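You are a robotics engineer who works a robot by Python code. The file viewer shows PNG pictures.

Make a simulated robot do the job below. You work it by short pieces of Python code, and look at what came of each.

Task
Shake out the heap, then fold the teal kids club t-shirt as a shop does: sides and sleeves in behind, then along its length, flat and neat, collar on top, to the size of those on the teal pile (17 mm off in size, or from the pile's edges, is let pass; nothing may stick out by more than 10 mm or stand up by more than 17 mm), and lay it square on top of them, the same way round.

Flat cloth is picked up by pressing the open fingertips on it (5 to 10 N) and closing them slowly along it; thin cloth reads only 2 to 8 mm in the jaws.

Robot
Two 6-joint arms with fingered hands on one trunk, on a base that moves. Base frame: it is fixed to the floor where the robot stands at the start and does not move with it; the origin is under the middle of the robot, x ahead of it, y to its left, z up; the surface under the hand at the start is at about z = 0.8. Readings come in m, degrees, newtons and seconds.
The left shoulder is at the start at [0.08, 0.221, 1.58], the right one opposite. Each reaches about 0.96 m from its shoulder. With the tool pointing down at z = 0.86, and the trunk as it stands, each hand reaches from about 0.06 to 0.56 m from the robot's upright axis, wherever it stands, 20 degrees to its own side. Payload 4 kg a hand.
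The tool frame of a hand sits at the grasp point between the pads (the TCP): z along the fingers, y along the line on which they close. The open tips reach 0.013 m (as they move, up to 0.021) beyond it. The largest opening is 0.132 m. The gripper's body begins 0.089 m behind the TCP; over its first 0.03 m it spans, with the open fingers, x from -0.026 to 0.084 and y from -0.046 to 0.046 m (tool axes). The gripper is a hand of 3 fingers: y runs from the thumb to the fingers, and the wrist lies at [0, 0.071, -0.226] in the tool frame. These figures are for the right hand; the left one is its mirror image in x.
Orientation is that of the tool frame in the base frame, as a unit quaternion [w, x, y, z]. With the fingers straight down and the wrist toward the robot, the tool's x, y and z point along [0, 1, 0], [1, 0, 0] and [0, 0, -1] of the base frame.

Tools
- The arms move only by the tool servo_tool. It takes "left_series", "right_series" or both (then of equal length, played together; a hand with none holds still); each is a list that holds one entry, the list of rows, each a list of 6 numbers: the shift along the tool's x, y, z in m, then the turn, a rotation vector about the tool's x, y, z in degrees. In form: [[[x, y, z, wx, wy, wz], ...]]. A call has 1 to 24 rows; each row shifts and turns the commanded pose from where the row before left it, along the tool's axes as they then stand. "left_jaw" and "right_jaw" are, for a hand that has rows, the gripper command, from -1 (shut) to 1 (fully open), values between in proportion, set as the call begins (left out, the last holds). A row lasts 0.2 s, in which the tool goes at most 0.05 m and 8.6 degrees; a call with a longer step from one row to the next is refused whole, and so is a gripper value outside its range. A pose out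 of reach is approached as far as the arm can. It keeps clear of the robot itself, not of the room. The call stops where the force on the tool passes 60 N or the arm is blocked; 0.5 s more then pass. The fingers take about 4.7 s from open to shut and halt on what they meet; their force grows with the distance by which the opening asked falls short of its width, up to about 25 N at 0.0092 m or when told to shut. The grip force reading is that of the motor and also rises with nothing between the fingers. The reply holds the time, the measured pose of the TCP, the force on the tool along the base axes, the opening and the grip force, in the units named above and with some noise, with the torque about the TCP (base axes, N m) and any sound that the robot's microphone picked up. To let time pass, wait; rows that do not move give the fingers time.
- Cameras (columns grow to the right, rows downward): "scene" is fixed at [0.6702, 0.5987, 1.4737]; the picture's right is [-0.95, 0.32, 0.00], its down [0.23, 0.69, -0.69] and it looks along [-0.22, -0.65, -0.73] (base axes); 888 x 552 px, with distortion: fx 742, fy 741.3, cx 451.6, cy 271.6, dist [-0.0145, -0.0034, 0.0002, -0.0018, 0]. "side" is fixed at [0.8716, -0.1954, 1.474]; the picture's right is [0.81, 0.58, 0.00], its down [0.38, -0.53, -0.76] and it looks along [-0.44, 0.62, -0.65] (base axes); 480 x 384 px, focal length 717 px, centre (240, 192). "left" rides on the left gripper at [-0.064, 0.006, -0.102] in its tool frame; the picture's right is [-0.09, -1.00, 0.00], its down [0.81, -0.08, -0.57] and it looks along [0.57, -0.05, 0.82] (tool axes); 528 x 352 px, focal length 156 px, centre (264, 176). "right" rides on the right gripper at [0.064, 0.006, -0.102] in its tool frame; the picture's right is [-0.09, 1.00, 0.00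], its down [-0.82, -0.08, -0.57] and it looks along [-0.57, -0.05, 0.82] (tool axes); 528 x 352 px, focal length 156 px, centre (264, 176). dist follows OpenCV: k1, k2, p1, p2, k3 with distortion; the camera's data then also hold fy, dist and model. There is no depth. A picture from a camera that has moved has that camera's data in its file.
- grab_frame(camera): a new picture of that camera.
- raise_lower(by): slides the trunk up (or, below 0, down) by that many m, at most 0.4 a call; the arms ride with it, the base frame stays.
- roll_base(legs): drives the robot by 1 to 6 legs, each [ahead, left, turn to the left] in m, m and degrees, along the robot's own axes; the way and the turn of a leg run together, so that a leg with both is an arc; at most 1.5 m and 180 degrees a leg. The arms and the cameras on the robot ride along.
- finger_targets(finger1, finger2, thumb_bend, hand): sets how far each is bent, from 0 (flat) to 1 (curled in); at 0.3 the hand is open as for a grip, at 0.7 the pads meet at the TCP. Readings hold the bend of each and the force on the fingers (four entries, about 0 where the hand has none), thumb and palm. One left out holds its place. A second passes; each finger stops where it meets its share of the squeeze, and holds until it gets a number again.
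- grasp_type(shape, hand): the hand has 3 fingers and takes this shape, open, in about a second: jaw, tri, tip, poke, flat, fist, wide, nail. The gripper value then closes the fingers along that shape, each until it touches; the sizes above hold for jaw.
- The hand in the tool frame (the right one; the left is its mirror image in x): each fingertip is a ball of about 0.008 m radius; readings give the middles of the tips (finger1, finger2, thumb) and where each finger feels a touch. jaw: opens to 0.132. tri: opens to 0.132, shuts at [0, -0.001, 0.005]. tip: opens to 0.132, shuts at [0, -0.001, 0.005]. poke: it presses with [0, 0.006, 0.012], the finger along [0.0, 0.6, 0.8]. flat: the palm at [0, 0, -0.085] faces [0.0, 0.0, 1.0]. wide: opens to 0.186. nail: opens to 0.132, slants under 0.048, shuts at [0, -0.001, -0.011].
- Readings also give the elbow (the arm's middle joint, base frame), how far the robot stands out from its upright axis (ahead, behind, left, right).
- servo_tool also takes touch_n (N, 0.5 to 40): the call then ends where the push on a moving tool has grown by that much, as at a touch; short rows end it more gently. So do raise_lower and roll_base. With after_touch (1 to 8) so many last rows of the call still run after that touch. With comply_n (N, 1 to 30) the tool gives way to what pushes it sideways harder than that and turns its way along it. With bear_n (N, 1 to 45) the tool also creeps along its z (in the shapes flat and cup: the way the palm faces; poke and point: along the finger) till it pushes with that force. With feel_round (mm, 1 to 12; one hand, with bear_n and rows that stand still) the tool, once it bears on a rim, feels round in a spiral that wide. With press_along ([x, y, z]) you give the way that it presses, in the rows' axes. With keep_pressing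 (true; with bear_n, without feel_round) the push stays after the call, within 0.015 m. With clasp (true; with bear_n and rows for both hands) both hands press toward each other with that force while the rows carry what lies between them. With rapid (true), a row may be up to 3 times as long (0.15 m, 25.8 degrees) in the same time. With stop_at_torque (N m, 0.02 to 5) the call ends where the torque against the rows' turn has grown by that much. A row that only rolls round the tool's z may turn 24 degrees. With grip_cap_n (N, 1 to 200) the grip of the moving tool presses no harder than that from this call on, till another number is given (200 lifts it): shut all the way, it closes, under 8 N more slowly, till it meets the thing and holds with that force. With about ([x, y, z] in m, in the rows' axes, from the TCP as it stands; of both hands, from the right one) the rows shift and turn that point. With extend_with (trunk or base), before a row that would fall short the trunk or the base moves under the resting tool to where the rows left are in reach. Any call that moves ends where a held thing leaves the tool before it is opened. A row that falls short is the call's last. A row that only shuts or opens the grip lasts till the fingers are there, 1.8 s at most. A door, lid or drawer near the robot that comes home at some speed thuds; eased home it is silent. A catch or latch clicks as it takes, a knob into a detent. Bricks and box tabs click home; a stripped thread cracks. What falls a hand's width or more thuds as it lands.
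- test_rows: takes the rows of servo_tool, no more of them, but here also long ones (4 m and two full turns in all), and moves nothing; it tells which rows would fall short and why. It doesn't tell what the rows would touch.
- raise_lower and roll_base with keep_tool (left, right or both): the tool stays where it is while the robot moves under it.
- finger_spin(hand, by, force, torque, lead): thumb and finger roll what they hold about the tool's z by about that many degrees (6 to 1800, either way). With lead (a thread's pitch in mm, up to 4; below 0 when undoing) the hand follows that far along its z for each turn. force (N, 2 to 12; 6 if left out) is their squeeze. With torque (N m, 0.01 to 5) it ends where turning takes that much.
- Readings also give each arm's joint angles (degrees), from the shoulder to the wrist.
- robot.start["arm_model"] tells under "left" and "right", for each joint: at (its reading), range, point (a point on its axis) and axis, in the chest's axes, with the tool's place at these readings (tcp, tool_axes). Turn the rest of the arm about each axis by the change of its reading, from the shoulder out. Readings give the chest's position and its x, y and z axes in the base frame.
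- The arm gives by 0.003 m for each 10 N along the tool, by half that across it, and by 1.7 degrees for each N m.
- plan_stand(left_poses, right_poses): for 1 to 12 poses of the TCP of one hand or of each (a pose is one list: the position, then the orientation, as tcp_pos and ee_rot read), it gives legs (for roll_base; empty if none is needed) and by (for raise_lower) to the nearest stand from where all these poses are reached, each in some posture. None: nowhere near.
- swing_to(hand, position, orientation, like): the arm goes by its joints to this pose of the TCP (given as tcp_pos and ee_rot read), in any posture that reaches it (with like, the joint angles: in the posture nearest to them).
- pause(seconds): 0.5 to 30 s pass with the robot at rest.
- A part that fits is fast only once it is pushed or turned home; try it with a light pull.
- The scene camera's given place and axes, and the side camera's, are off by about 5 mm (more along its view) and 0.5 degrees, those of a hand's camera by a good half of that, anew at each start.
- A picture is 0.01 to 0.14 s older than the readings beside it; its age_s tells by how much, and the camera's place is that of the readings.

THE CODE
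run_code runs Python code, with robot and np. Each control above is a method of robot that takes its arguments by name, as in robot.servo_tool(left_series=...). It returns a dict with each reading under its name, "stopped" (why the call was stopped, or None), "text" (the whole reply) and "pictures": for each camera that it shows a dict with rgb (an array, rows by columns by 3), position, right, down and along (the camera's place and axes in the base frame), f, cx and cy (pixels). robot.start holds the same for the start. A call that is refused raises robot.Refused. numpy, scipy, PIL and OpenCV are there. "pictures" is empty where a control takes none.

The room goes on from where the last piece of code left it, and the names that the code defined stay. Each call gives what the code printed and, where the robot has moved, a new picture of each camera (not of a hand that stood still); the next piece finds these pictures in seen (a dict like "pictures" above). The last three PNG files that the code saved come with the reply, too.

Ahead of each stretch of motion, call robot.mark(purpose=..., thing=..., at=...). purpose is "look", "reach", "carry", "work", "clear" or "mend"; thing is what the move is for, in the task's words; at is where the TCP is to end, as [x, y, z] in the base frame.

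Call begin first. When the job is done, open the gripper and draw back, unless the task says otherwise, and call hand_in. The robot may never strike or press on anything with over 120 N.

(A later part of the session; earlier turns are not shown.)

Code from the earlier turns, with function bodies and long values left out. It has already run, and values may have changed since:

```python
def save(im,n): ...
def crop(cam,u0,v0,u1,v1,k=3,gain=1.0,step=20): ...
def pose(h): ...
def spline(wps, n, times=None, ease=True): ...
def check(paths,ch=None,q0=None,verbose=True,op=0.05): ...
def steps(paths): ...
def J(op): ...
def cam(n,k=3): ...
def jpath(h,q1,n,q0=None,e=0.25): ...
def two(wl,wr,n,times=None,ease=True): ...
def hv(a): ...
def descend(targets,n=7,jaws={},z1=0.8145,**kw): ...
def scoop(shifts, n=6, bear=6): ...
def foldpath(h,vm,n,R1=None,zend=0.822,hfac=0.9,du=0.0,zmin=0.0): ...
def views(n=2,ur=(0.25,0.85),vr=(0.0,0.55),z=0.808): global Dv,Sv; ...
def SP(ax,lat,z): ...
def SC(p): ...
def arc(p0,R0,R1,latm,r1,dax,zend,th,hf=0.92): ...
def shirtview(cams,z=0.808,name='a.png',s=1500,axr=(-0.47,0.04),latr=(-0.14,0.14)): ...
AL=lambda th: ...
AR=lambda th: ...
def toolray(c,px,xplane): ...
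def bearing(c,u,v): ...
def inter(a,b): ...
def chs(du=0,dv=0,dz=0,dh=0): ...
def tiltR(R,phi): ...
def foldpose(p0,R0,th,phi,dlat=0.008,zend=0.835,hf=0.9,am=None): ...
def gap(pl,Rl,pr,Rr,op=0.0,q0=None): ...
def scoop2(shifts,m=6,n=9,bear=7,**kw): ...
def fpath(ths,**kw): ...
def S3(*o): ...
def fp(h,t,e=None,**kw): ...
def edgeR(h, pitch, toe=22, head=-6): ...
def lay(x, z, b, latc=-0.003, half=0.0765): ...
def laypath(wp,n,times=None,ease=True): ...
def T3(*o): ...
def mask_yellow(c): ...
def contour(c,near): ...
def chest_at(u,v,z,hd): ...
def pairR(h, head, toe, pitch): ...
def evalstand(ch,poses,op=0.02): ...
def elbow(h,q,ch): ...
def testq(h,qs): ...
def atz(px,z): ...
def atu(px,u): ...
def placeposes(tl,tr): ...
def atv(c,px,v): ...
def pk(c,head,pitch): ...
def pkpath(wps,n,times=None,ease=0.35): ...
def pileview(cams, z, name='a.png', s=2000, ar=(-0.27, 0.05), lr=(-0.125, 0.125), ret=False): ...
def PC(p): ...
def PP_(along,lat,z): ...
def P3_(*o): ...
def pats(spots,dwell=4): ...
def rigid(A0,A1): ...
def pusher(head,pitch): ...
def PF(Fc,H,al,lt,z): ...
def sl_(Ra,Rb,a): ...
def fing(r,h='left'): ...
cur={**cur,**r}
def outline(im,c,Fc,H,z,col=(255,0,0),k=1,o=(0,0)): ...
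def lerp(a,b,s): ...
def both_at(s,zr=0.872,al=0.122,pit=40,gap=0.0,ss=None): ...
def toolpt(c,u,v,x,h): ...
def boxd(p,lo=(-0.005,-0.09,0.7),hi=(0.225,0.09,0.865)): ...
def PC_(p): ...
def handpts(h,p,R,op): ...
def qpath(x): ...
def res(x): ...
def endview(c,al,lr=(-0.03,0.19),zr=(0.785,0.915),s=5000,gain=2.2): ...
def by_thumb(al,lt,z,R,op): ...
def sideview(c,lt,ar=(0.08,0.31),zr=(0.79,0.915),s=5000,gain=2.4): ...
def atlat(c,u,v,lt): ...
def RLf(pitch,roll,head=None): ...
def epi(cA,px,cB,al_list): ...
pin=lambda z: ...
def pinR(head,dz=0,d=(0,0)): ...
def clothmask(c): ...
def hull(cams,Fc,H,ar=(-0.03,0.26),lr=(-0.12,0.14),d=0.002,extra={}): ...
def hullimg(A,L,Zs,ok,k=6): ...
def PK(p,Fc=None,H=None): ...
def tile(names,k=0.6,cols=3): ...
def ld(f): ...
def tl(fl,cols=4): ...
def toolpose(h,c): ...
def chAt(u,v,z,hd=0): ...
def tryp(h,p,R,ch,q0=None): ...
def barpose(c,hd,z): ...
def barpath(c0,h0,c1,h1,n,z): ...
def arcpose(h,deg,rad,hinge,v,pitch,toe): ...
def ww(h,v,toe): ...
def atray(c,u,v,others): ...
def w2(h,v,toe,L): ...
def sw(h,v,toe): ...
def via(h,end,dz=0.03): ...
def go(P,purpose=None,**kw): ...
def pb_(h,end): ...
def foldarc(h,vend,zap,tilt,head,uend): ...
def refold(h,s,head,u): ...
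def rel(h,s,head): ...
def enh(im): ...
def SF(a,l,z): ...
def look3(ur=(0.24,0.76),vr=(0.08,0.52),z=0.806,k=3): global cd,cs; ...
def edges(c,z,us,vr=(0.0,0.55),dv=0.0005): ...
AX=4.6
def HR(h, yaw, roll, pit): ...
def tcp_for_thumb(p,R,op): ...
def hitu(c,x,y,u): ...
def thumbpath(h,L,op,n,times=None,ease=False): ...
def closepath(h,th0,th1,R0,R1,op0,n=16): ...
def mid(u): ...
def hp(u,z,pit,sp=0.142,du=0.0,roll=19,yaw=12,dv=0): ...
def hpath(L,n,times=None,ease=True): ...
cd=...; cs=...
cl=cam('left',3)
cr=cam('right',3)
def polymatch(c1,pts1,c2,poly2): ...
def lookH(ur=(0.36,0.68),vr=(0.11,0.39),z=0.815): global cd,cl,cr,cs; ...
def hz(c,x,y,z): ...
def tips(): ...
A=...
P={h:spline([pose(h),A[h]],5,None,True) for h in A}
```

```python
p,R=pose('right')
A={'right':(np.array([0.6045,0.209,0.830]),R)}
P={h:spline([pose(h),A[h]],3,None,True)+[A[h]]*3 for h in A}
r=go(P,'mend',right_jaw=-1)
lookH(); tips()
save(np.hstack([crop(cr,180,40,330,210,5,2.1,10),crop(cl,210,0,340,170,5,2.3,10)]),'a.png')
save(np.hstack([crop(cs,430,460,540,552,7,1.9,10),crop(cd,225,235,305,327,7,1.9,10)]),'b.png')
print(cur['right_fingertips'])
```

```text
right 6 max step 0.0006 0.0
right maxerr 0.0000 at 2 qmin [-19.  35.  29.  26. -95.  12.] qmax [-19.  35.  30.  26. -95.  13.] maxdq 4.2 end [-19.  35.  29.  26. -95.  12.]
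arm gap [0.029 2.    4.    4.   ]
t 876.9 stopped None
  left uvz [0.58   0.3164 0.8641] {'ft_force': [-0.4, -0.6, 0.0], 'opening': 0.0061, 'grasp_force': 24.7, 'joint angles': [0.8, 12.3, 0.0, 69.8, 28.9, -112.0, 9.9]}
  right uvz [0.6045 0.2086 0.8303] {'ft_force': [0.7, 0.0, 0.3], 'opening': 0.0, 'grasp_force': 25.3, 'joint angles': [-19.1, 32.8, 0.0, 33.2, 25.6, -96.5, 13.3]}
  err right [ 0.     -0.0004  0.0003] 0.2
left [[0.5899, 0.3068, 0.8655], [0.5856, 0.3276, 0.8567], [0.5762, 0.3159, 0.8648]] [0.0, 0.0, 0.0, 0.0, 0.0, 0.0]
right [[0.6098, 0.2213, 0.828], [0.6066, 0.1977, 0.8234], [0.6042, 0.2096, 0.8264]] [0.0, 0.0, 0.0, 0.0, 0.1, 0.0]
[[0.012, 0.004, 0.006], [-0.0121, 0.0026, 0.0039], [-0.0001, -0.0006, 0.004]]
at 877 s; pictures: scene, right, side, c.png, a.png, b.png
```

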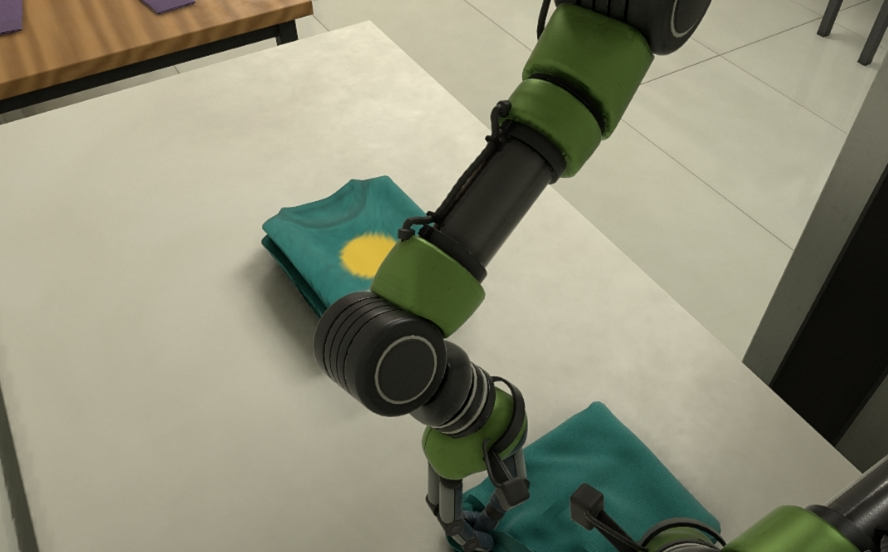

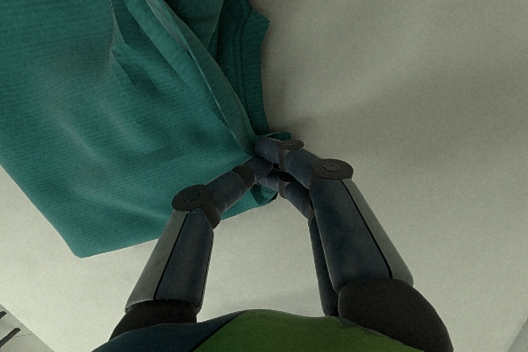

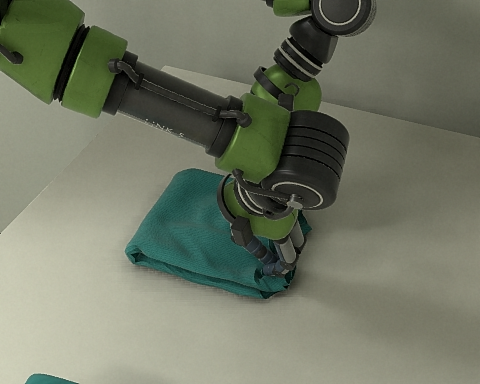

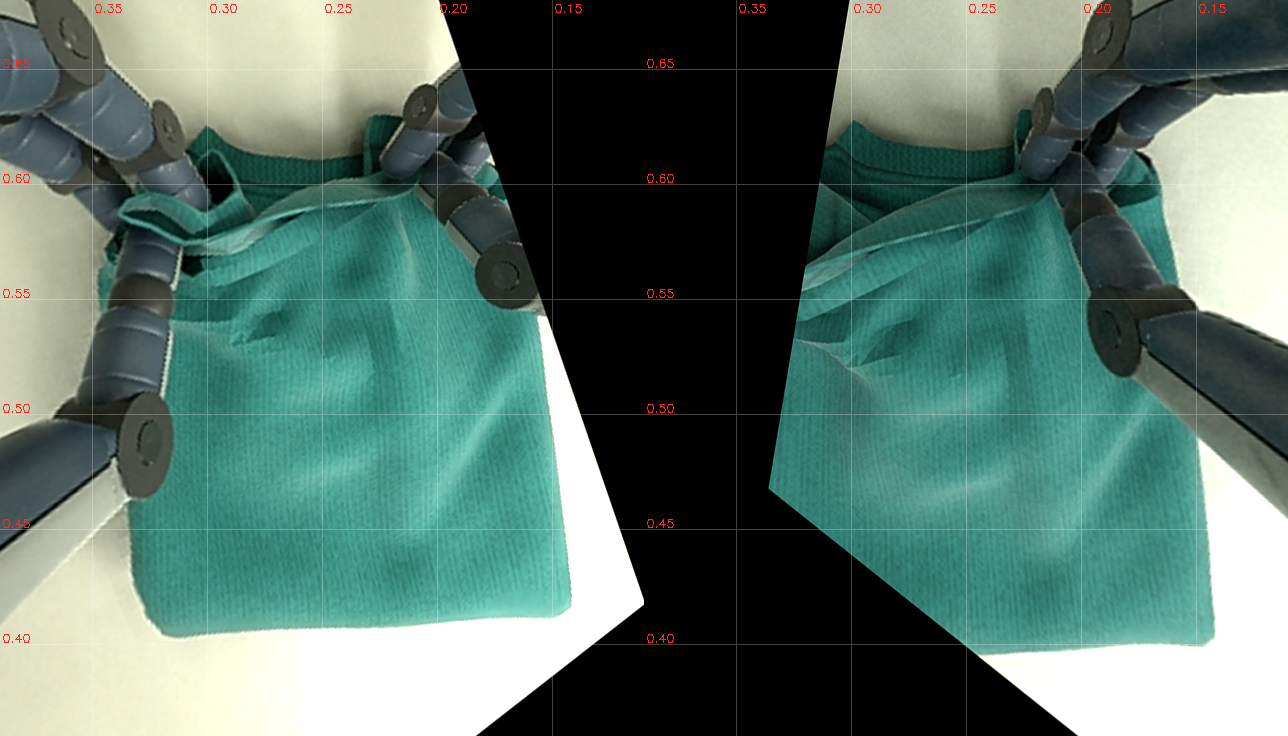

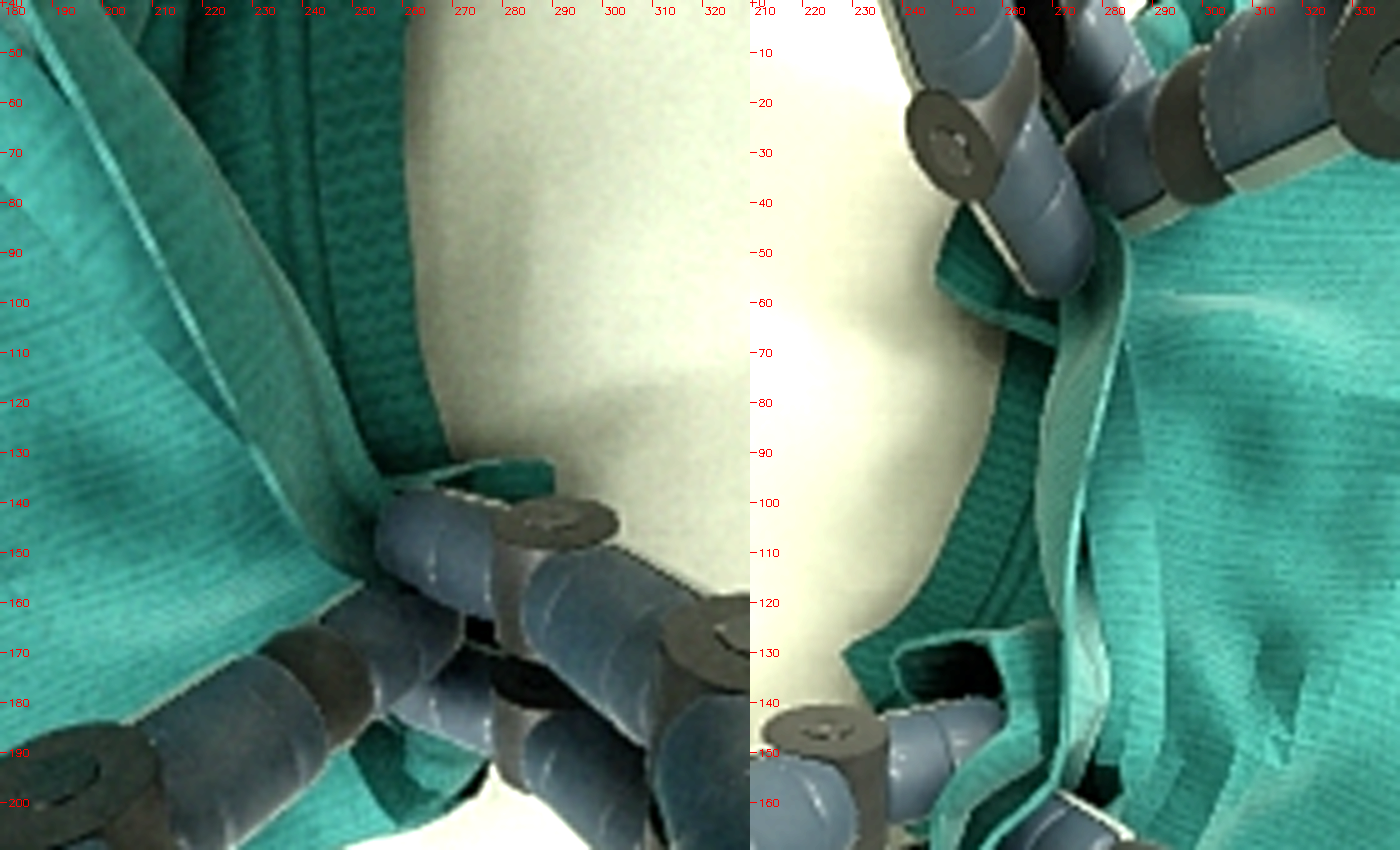

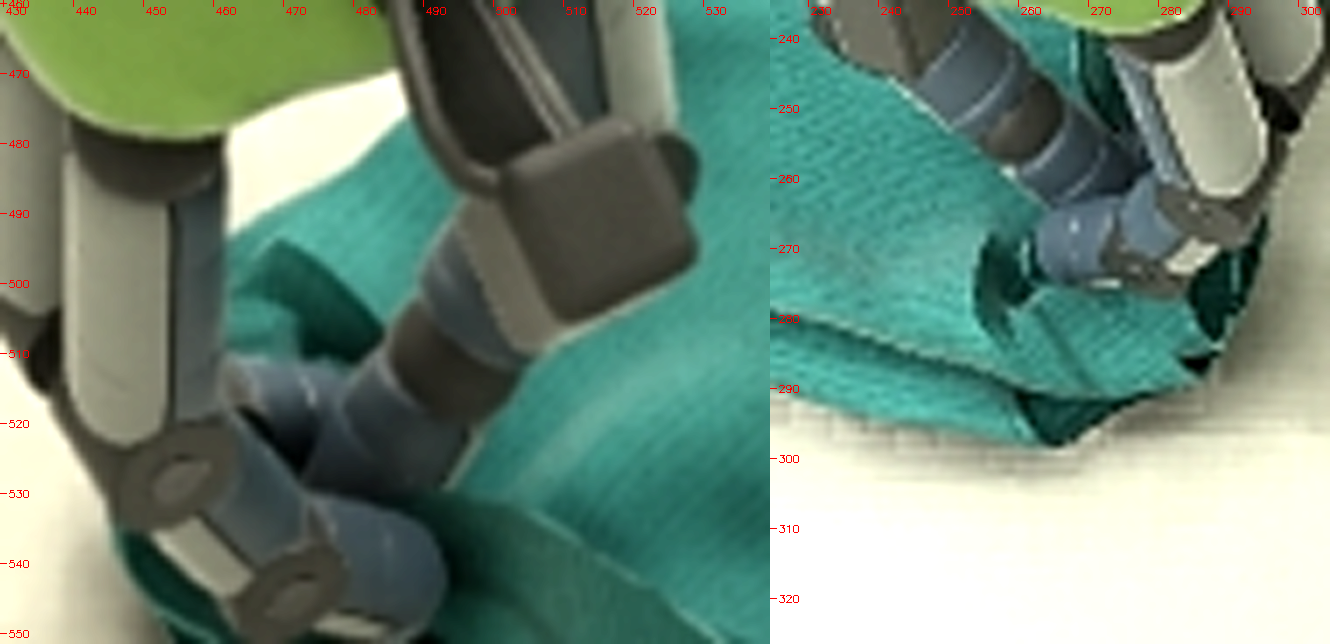

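```python
A={'left':(np.array([0.576,0.317,0.866]),HR('left',12,20,10)),'right':(np.array([0.592,0.207,0.858]),HR('right',10,15,9))}
P={h:spline([pose(h),A[h]],5,None,True) for h in A}
r=go(P,'mend')
lookH(); tips()
save(np.hstack([crop(cr,180,40,330,210,5,2.1,10),crop(cl,210,0,340,170,5,2.3,10)]),'a.png')
save(np.hstack([crop(cs,430,460,540,552,7,1.9,10),crop(cd,225,235,305,327,7,1.9,10)]),'b.png')
print(cur['right_fingertips'])
```

```text
left 5 max step 0.0012 0.56
right 5 max step 0.0081 0.9
left maxerr 0.0000 at 0 qmin [   0.   12.   69.   28. -112.   10.] qmax [   1.   13.   71.   29. -112.   11.] maxdq 1.0 end [   0.   12.   71.   28. -112.   11.]
right maxerr 0.0000 at 1 qmin [ -20.   24.   34.   26. -104.   14.] qmax [-19.  33.  53.  26. -97.  18.] maxdq 6.3 end [ -20.   24.   53.   26. -104.   18.]
arm gap [0.011 4.    4.    4.   ]
t 878.5 stopped None
  left uvz [0.5757 0.3168 0.8661] {'ft_force': [0.4, -0.6, 0.4], 'opening': 0.0061, 'grasp_force': 24.6, 'joint angles': [-0.1, 10.6, 0.0, 72.9, 27.8, -111.7, 11.6]}
  right uvz [0.591  0.2071 0.8586] {'ft_force': [1.1, -0.2, 0.4], 'opening': 0.0, 'grasp_force': 24.4, 'joint angles': [-19.8, 22.4, 0.0, 56.1, 25.9, -104.2, 17.9]}
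  err left [-0.0003 -0.0002  0.0001] 0.3
  err right [-0.001   0.0001  0.0006] 0.4
left [[0.5858, 0.3073, 0.8674], [0.5814, 0.3283, 0.8592], [0.572, 0.3162, 0.8667]] [0.0, 0.0, 0.1, 0.0, 0.0, 0.0]
right [[0.5964, 0.2199, 0.8567], [0.5935, 0.1963, 0.8518], [0.5909, 0.2081, 0.8547]] [0.0, 0.0, 0.0, 0.0, 0.1, 0.0]
[[0.012, 0.004, 0.006], [-0.0121, 0.0026, 0.0039], [-0.0001, -0.0006, 0.004]]
at 878 s; pictures: scene, right, left, side, c.png, a.png, b.png
```

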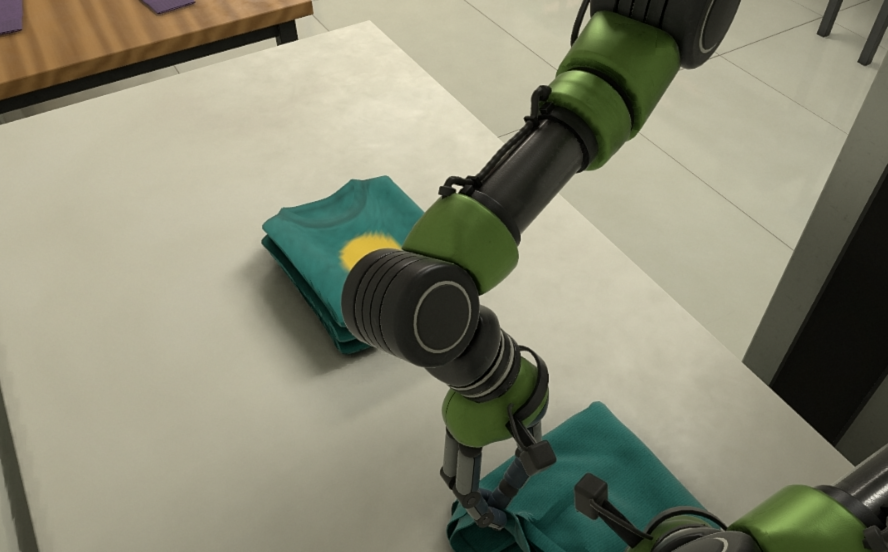

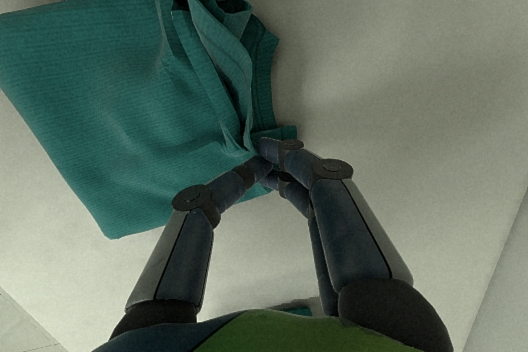

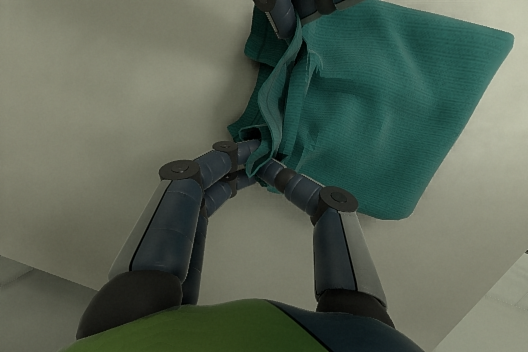

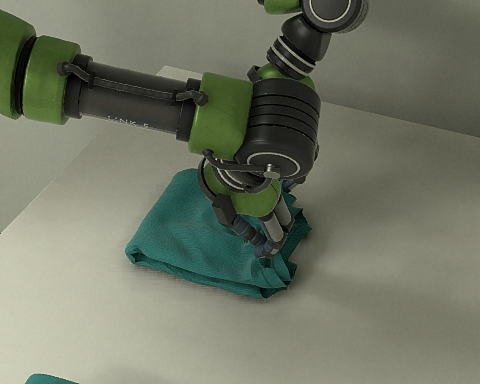

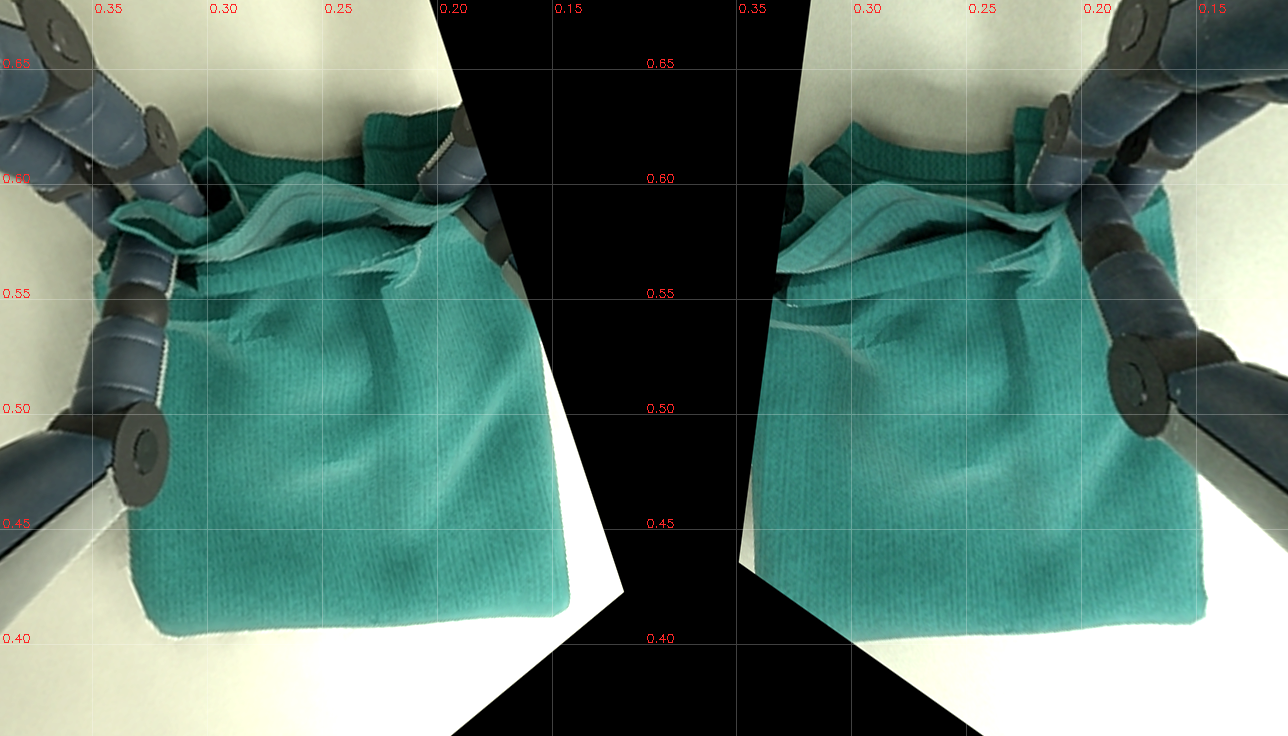

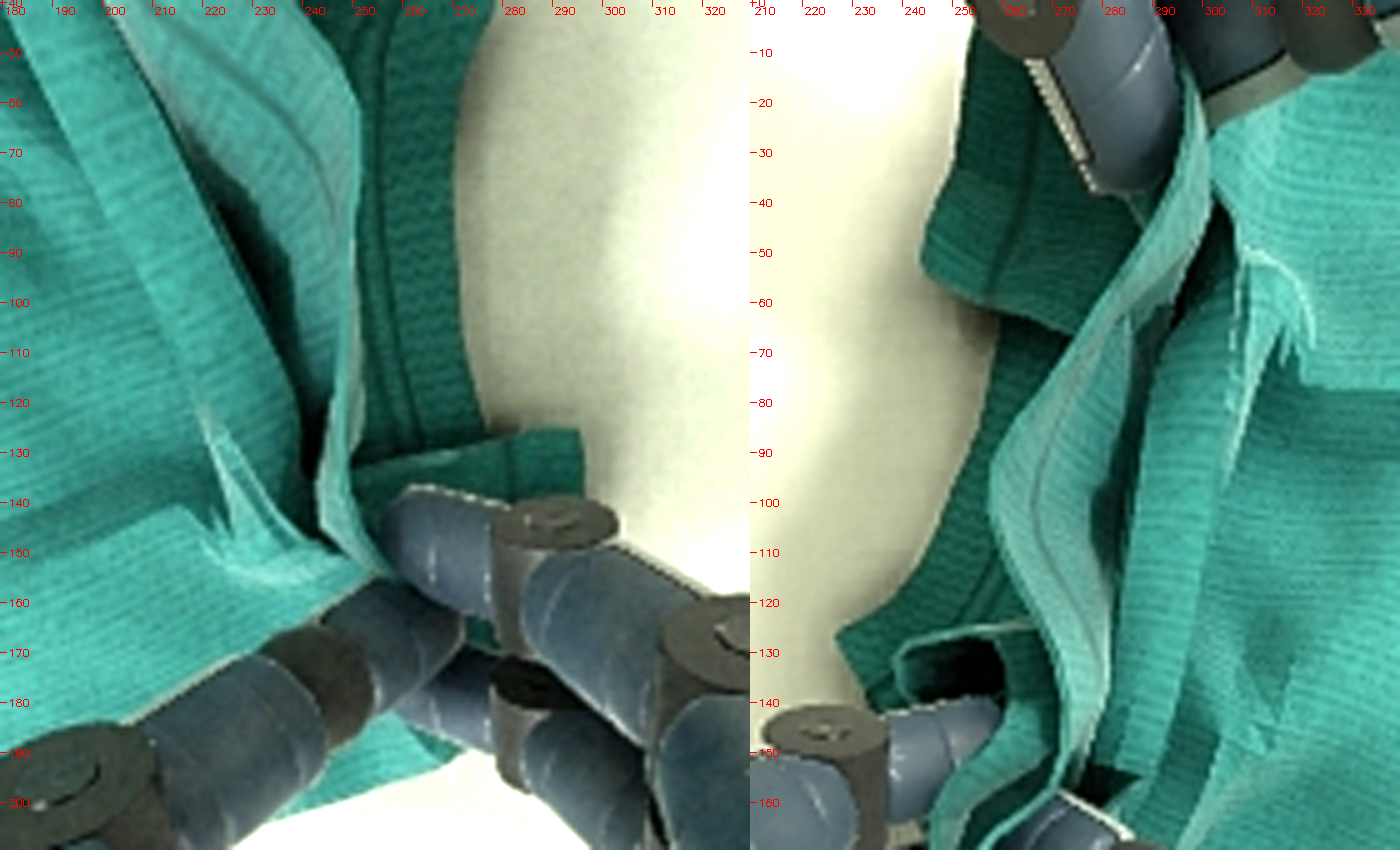

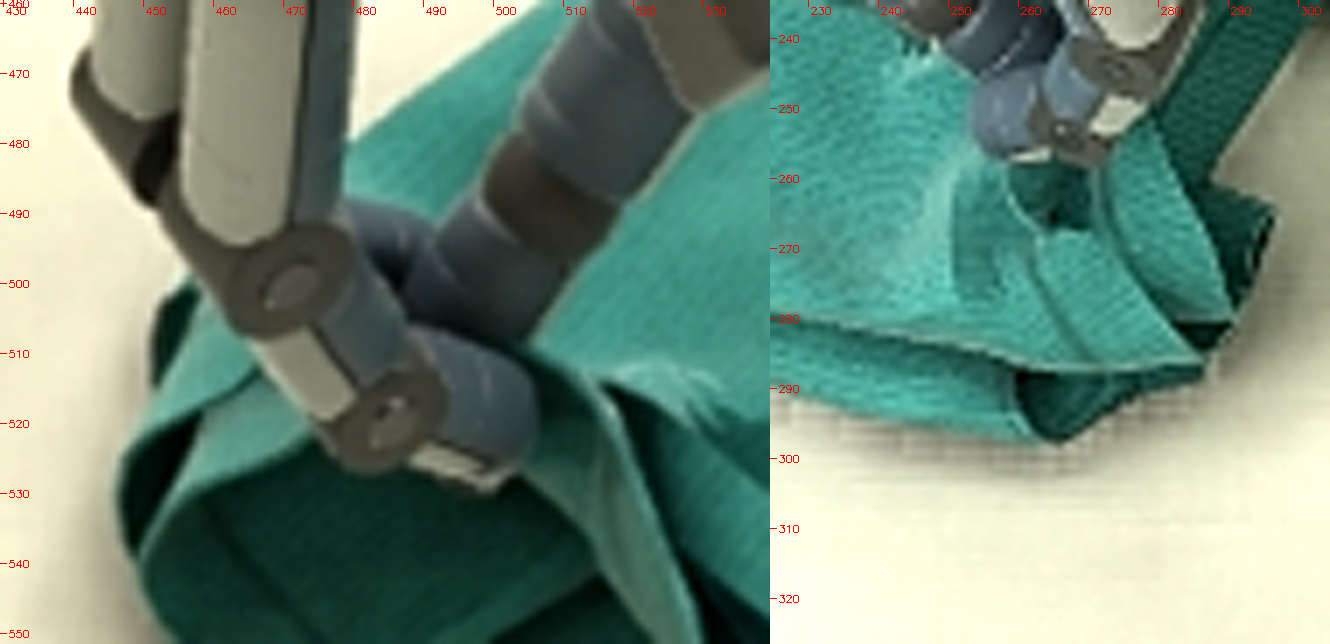

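```python
def hq(u,z,pit,vl=0.069,vr=-0.049,zl=0.006,du=-0.002):
    c=np.array([u,mid(u),z]); lat=hv(AX+90)
    return {'left':(c+lat*vl+[du,0,zl],HR('left',12,21,pit)),'right':(c+lat*vr+[-du,0,0],HR('right',10,17,pit))}
print(hq(0.584,0.859,10))
P=hpath([hq(0.57,0.88,16),hq(0.545,0.905,23)],7)
r=go(P,'mend')
look3()
cl=cam('left',3); cr=cam('right',3)
save(np.hstack([crop(cs,430,380,660,552,3,1.7,20),crop(cd,110,150,320,322,3,1.6,20)]),'a.png')
save(np.hstack([crop(cl,160,0,480,260,2,1.9,20),crop(cr,40,0,360,260,2,1.7,20)]),'b.png')
```

```text
{'left': (array([0.57646627, 0.32345374, 0.865     ]), array([[-0.21665552,  0.95751434,  0.19033307],
       [ 0.89869873,  0.27176931, -0.34421219],
       [-0.3813148 ,  0.09647662, -0.91939724]])), 'right': (array([0.58992975, 0.20583383, 0.859     ]), array([[ 0.04509232,  0.98882789,  0.14207778],
       [ 0.94844776, -0.08703801,  0.30474782],
       [ 0.31370931,  0.12101157, -0.94177634]]))}
left 7 max step 0.0112 2.46
right 7 max step 0.0118 2.64
left maxerr 0.0000 at 3 qmin [   0.   -3.   74.   27. -112.    9.] qmax [   1.   10.   97.   28. -110.   11.] maxdq 4.8 end [   0.   -3.   97.   27. -110.    9.]
right maxerr 0.0000 at 3 qmin [ -22.    6.   58.   25. -105.   18.] qmax [ -20.   21.   87.   26. -104.   20.] maxdq 6.1 end [ -22.    6.   87.   25. -104.   20.]
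arm gap [0.014 0.    4.    4.   ]
t 880.3 stopped None
  left uvz [0.5366 0.32   0.9117] {'ft_force': [0.7, 0.0, 0.4], 'opening': 0.0061, 'grasp_force': 25.6, 'joint angles': [0.2, -3.7, 0.0, 97.4, 26.8, -110.1, 9.8]}
  right uvz [0.551  0.2023 0.9053] {'ft_force': [1.6, 0.7, -0.3], 'opening': 0.0, 'grasp_force': 25.4, 'joint angles': [-21.8, 4.9, 0.0, 87.7, 24.8, -103.6, 19.9]}
  err left [-0.0008 -0.0004  0.0007] 0.4
  err right [ 0.0001 -0.0004  0.0003] 0.3
at 880 s; pictures: scene, right, left, side, c.png, a.png, b.png
```

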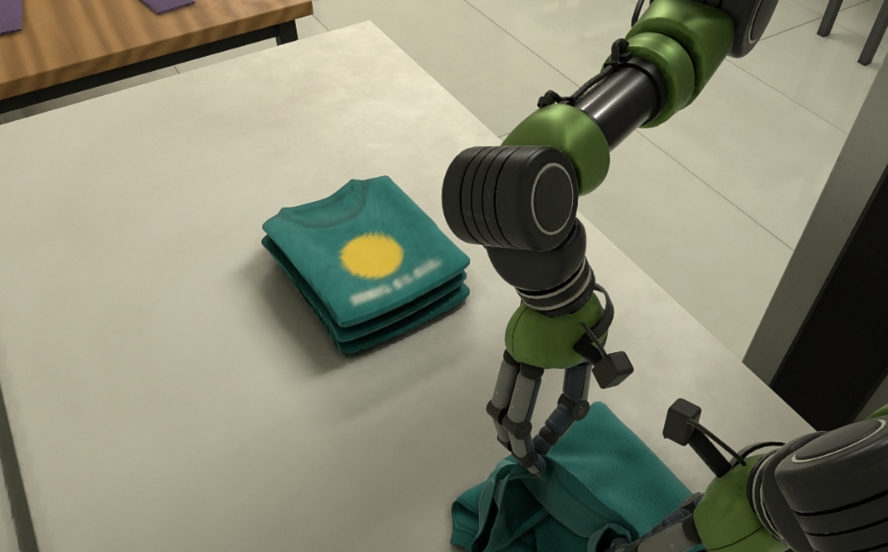

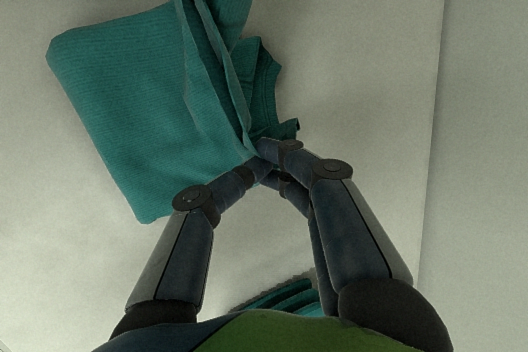

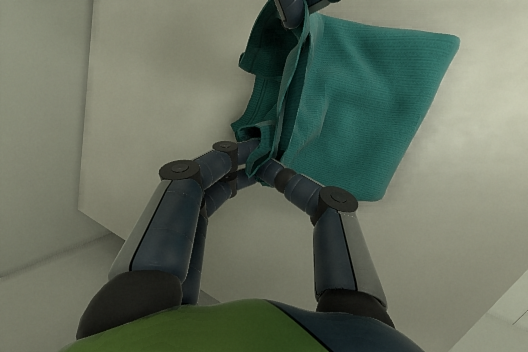

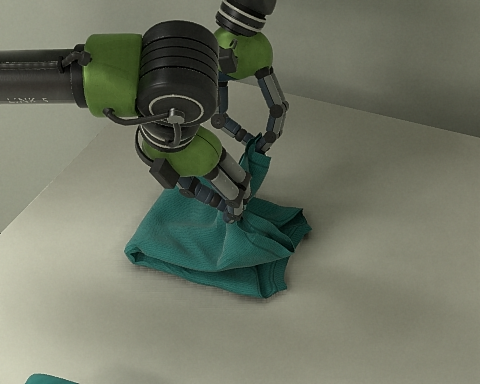

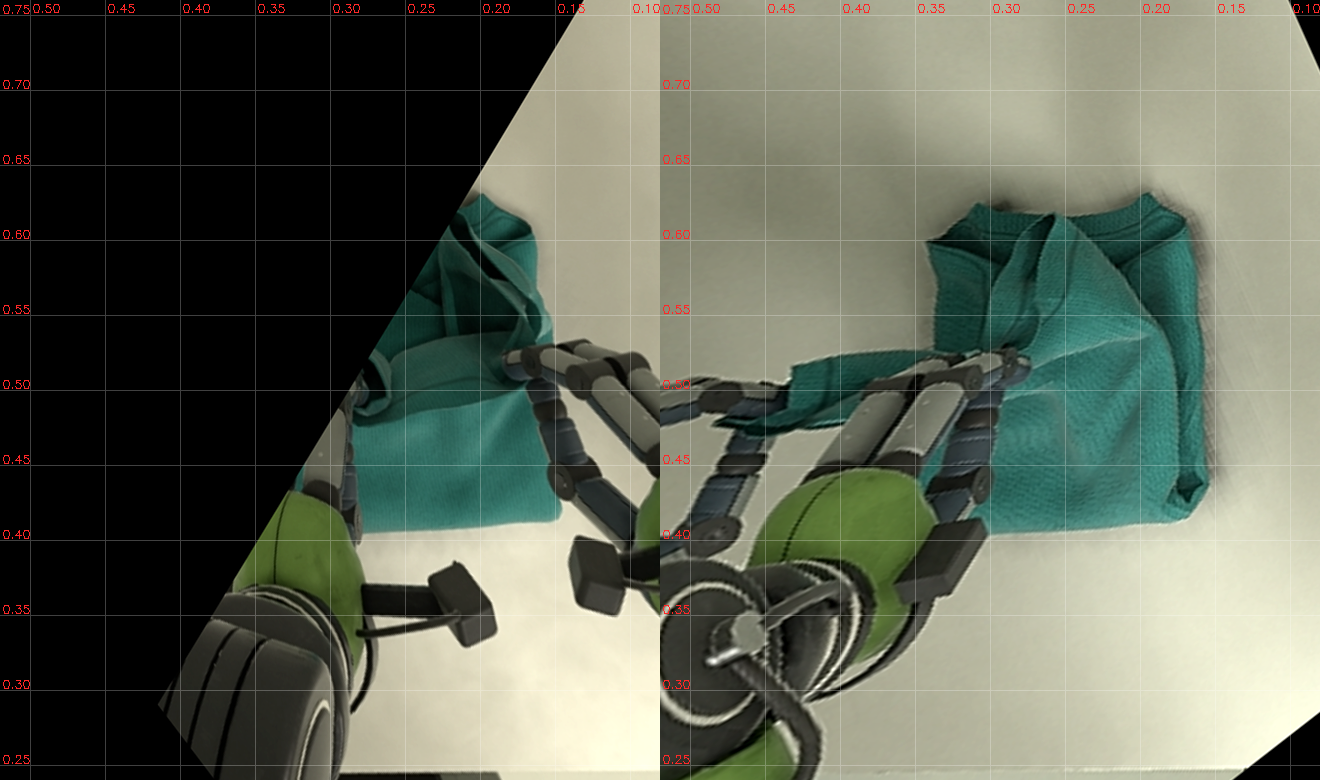

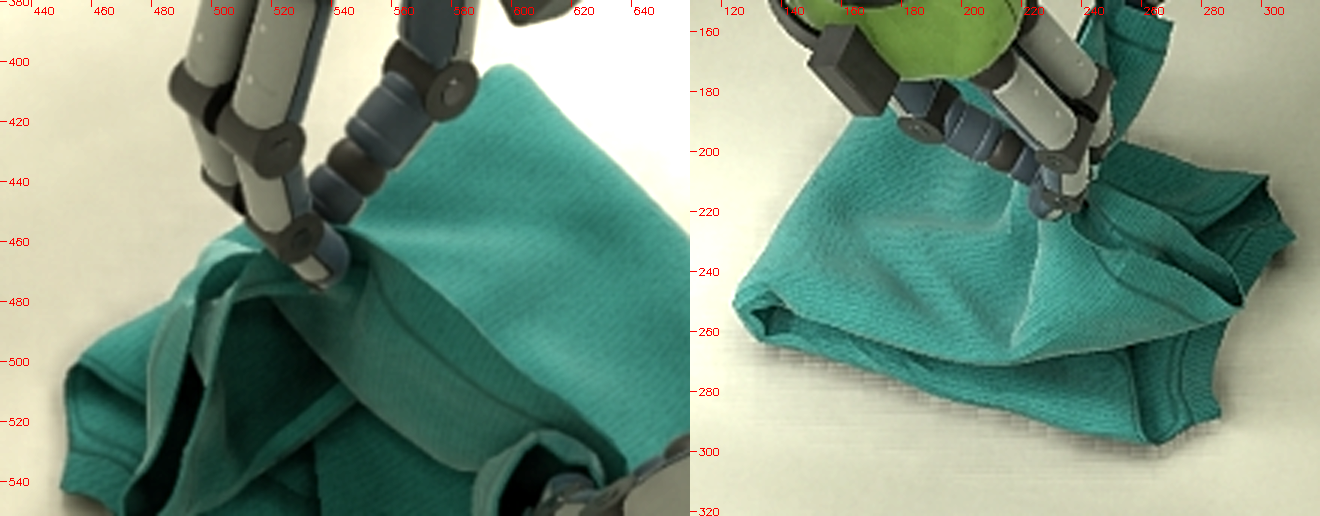

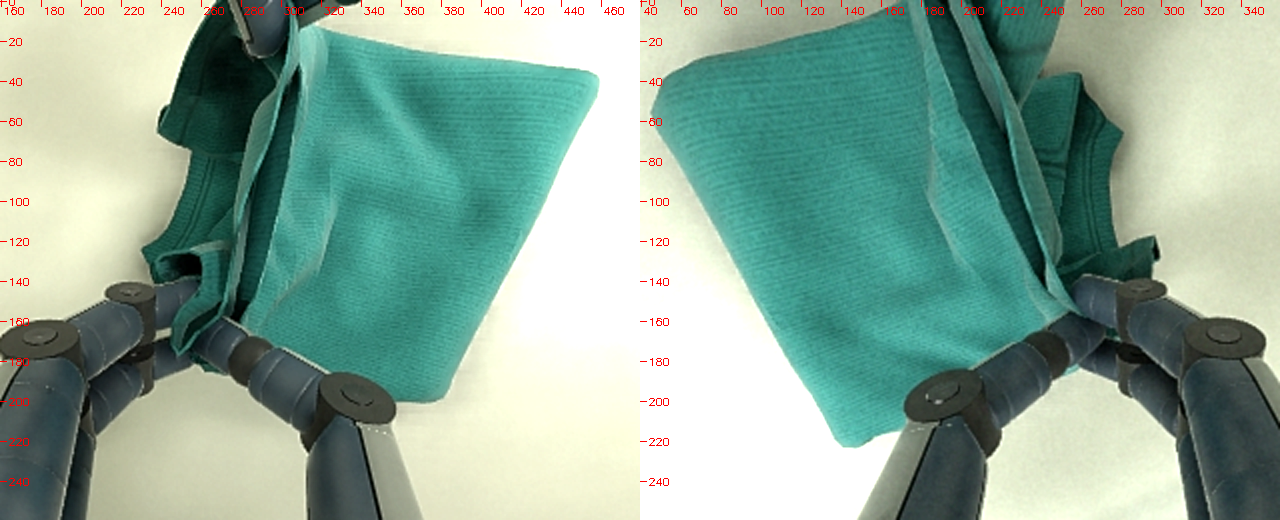

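```python
P=hpath([hq(0.50,0.955,34),hq(0.445,1.0,46),hq(0.392,1.012,54)],12)
r=go(P,'mend')
def lookZ():
    global cl,cr
    look3()
    cl=cam('left',3); cr=cam('right',3)
    save(np.hstack([crop(cs,440,290,760,552,2,1.7,20),crop(cd,40,50,340,312,2,1.6,20)]),'a.png')
    save(np.hstack([crop(cl,160,0,480,260,2,1.9,20),crop(cr,40,0,360,260,2,1.7,20)]),'b.png')
lookZ()
```

```text
left 12 max step 0.0222 3.6
right 12 max step 0.0223 3.61
left maxerr 0.0000 at 3 qmin [ -11.  -45.  100.   20. -109.    5.] qmax [  0.  -5. 136.  27. -74.  10.] maxdq 5.1 end [-11. -45. 136.  20. -74.   6.]
right maxerr 0.0000 at 5 qmin [ -47.  -31.   90.    7. -103.   20.] qmax [-22.   4. 130.  24. -77.  35.] maxdq 5.5 end [-47. -31. 130.   7. -77.  35.]
arm gap [0.024 0.    4.    4.   ]
t 884.3 stopped None
  left uvz [0.3844 0.3085 1.0159] {'ft_force': [1.1, 0.0, -0.4], 'opening': 0.0061, 'grasp_force': 24.8, 'joint angles': [-11.6, -46.0, 0.0, 135.4, 20.5, -72.9, 5.7]}
  right uvz [0.3985 0.1909 1.011 ] {'ft_force': [2.4, 1.2, -0.5], 'opening': 0.0, 'grasp_force': 24.6, 'joint angles': [-47.2, -31.6, 0.0, 129.7, 6.7, -76.7, 36.0]}
  err left [-0.0001  0.0003 -0.0021] 0.5
  err right [ 0.0006  0.0002 -0.001 ] 0.1
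at 885 s; pictures: scene, right, left, side, c.png, a.png, b.png
```

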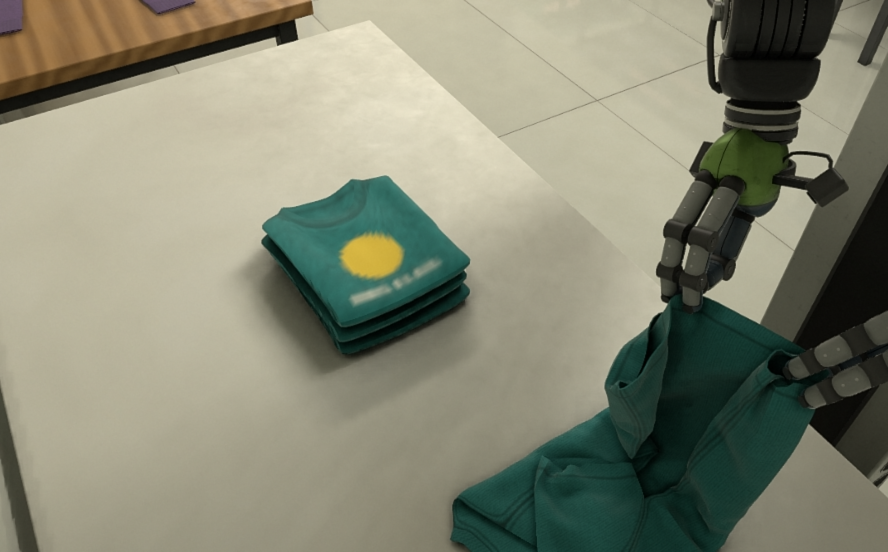

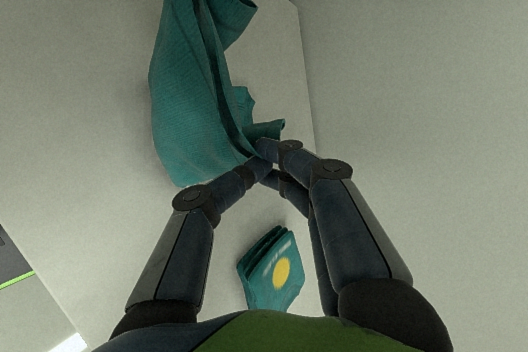

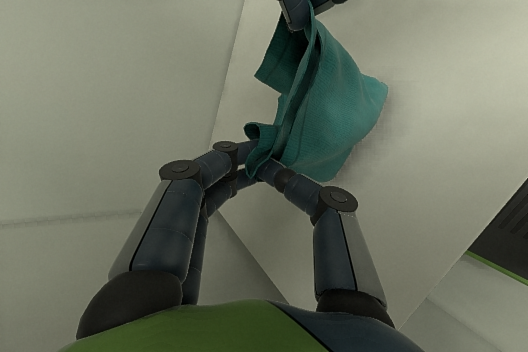

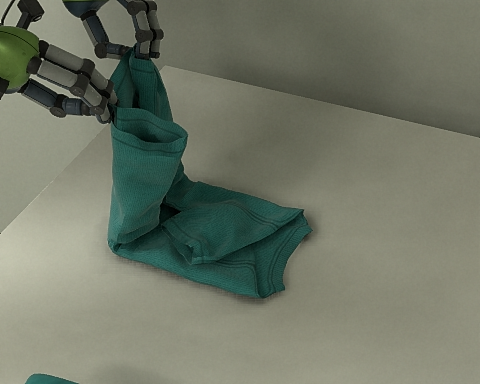

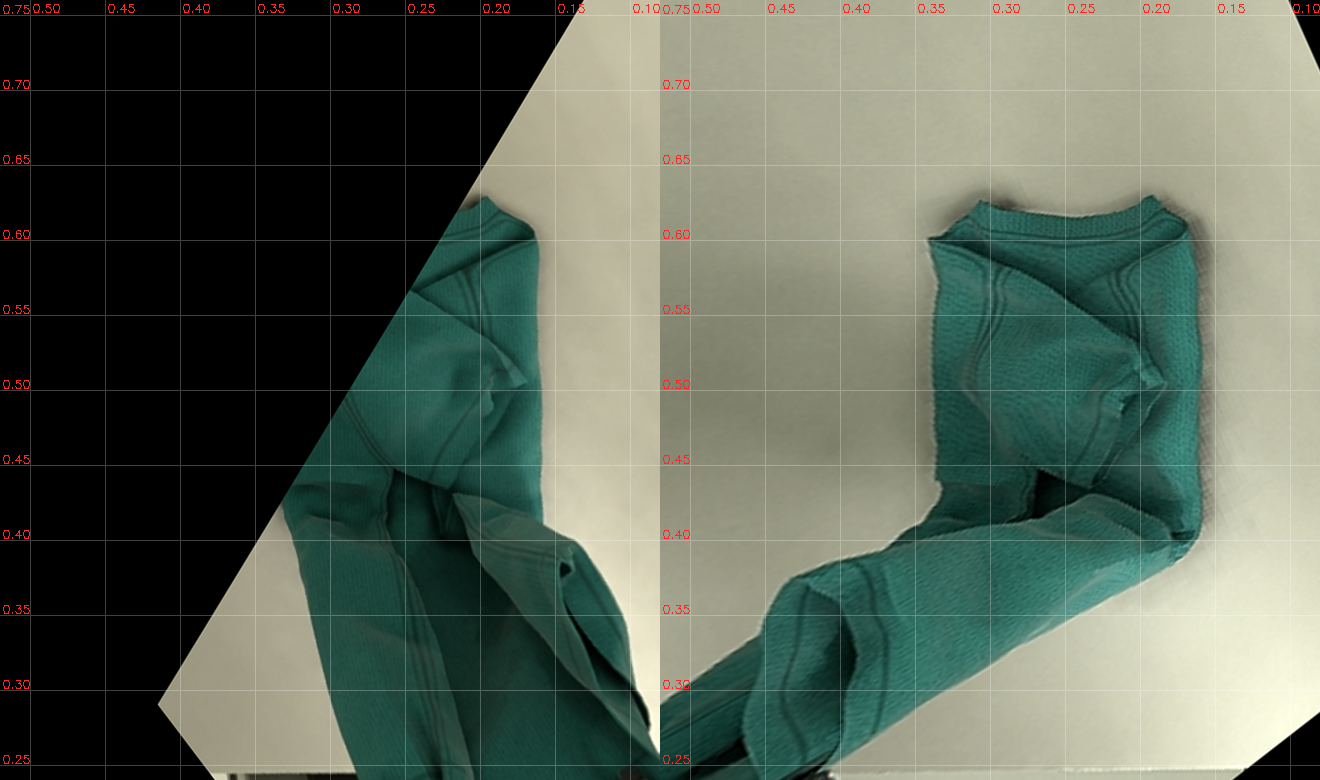

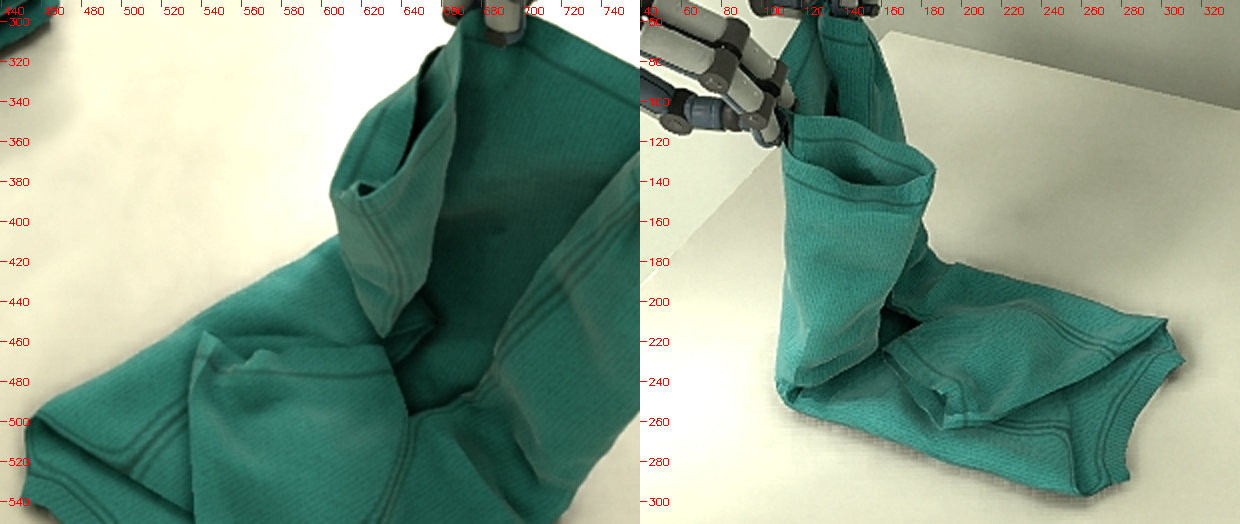

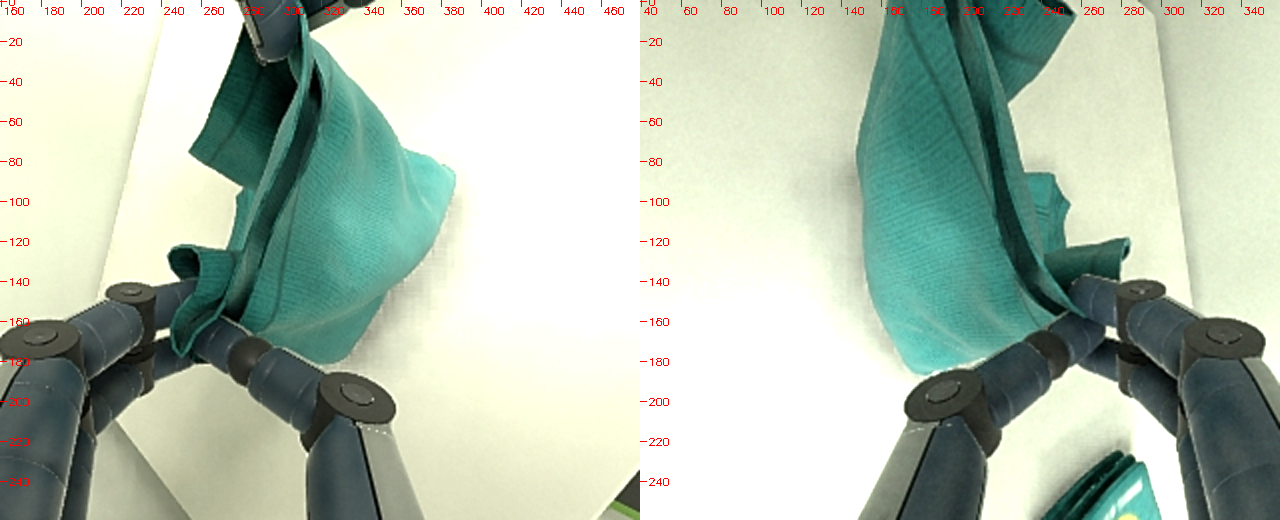

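```python
print('wing corner',T3((cd,186,136),(cs,613,383)),T3((cd,186,136),(cs,622,381)))
print('wing kink',T3((cd,159,224),(cs,631,457)))
print('R fold corner',np.round(hz(cd,112,250,0.808),3),np.round(hz(cd,108,242,0.82),3))
print('R shoulder',T3((cd,263,298),(cs,453,502)),'R neck',T3((cd,285,290),(cs,450,540)))
print('L shoulder',np.round(hz(cd,303,209,0.812),4),'L neck',np.round(hz(cd,312,230,0.807),4))
print('R edge',[np.round(hz(cd,*p,0.804)[:2],3).tolist() for p in [(120,256),(160,269),(200,283),(240,294),(262,298)]],[np.round(hz(cs,*p,0.808)[:2],3).tolist() for p in [(607,409),(560,436),(510,467),(460,497)]])
print('L edge',[np.round(hz(cd,*p,0.81)[:2],3).tolist() for p in [(192,181),(220,187),(260,199),(300,209)]])
save(crop(cs,560,270,860,552,3,1.9,20),'a.png'); save(crop(cd,90,30,230,280,4,1.7,20),'b.png')
```

```text
wing corner (array([0.4893, 0.2182, 0.9801]), [0.5, 0.7]) (array([0.4851, 0.2209, 0.9794]), [2.3, 3.3])
wing kink (array([0.4382, 0.2216, 0.8186]), [1.1, 1.5])
R fold corner [0.402 0.162 0.808] [0.397 0.163 0.82 ]
R shoulder (array([0.6104, 0.1671, 0.8081]), [1.3, 1.7]) R neck (array([0.6296, 0.1953, 0.8018]), [0.4, 0.6])
L shoulder [0.6028 0.3351 0.812 ] L neck [0.6266 0.3056 0.807 ]
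R edge [[0.414, 0.16], [0.473, 0.161], [0.53, 0.161], [0.583, 0.165], [0.61, 0.17]] [[0.416, 0.161], [0.478, 0.162], [0.541, 0.164], [0.6, 0.166]]
L edge [[0.435, 0.328], [0.478, 0.333], [0.54, 0.332], [0.598, 0.335]]
at 885 s; pictures: a.png, b.png
```

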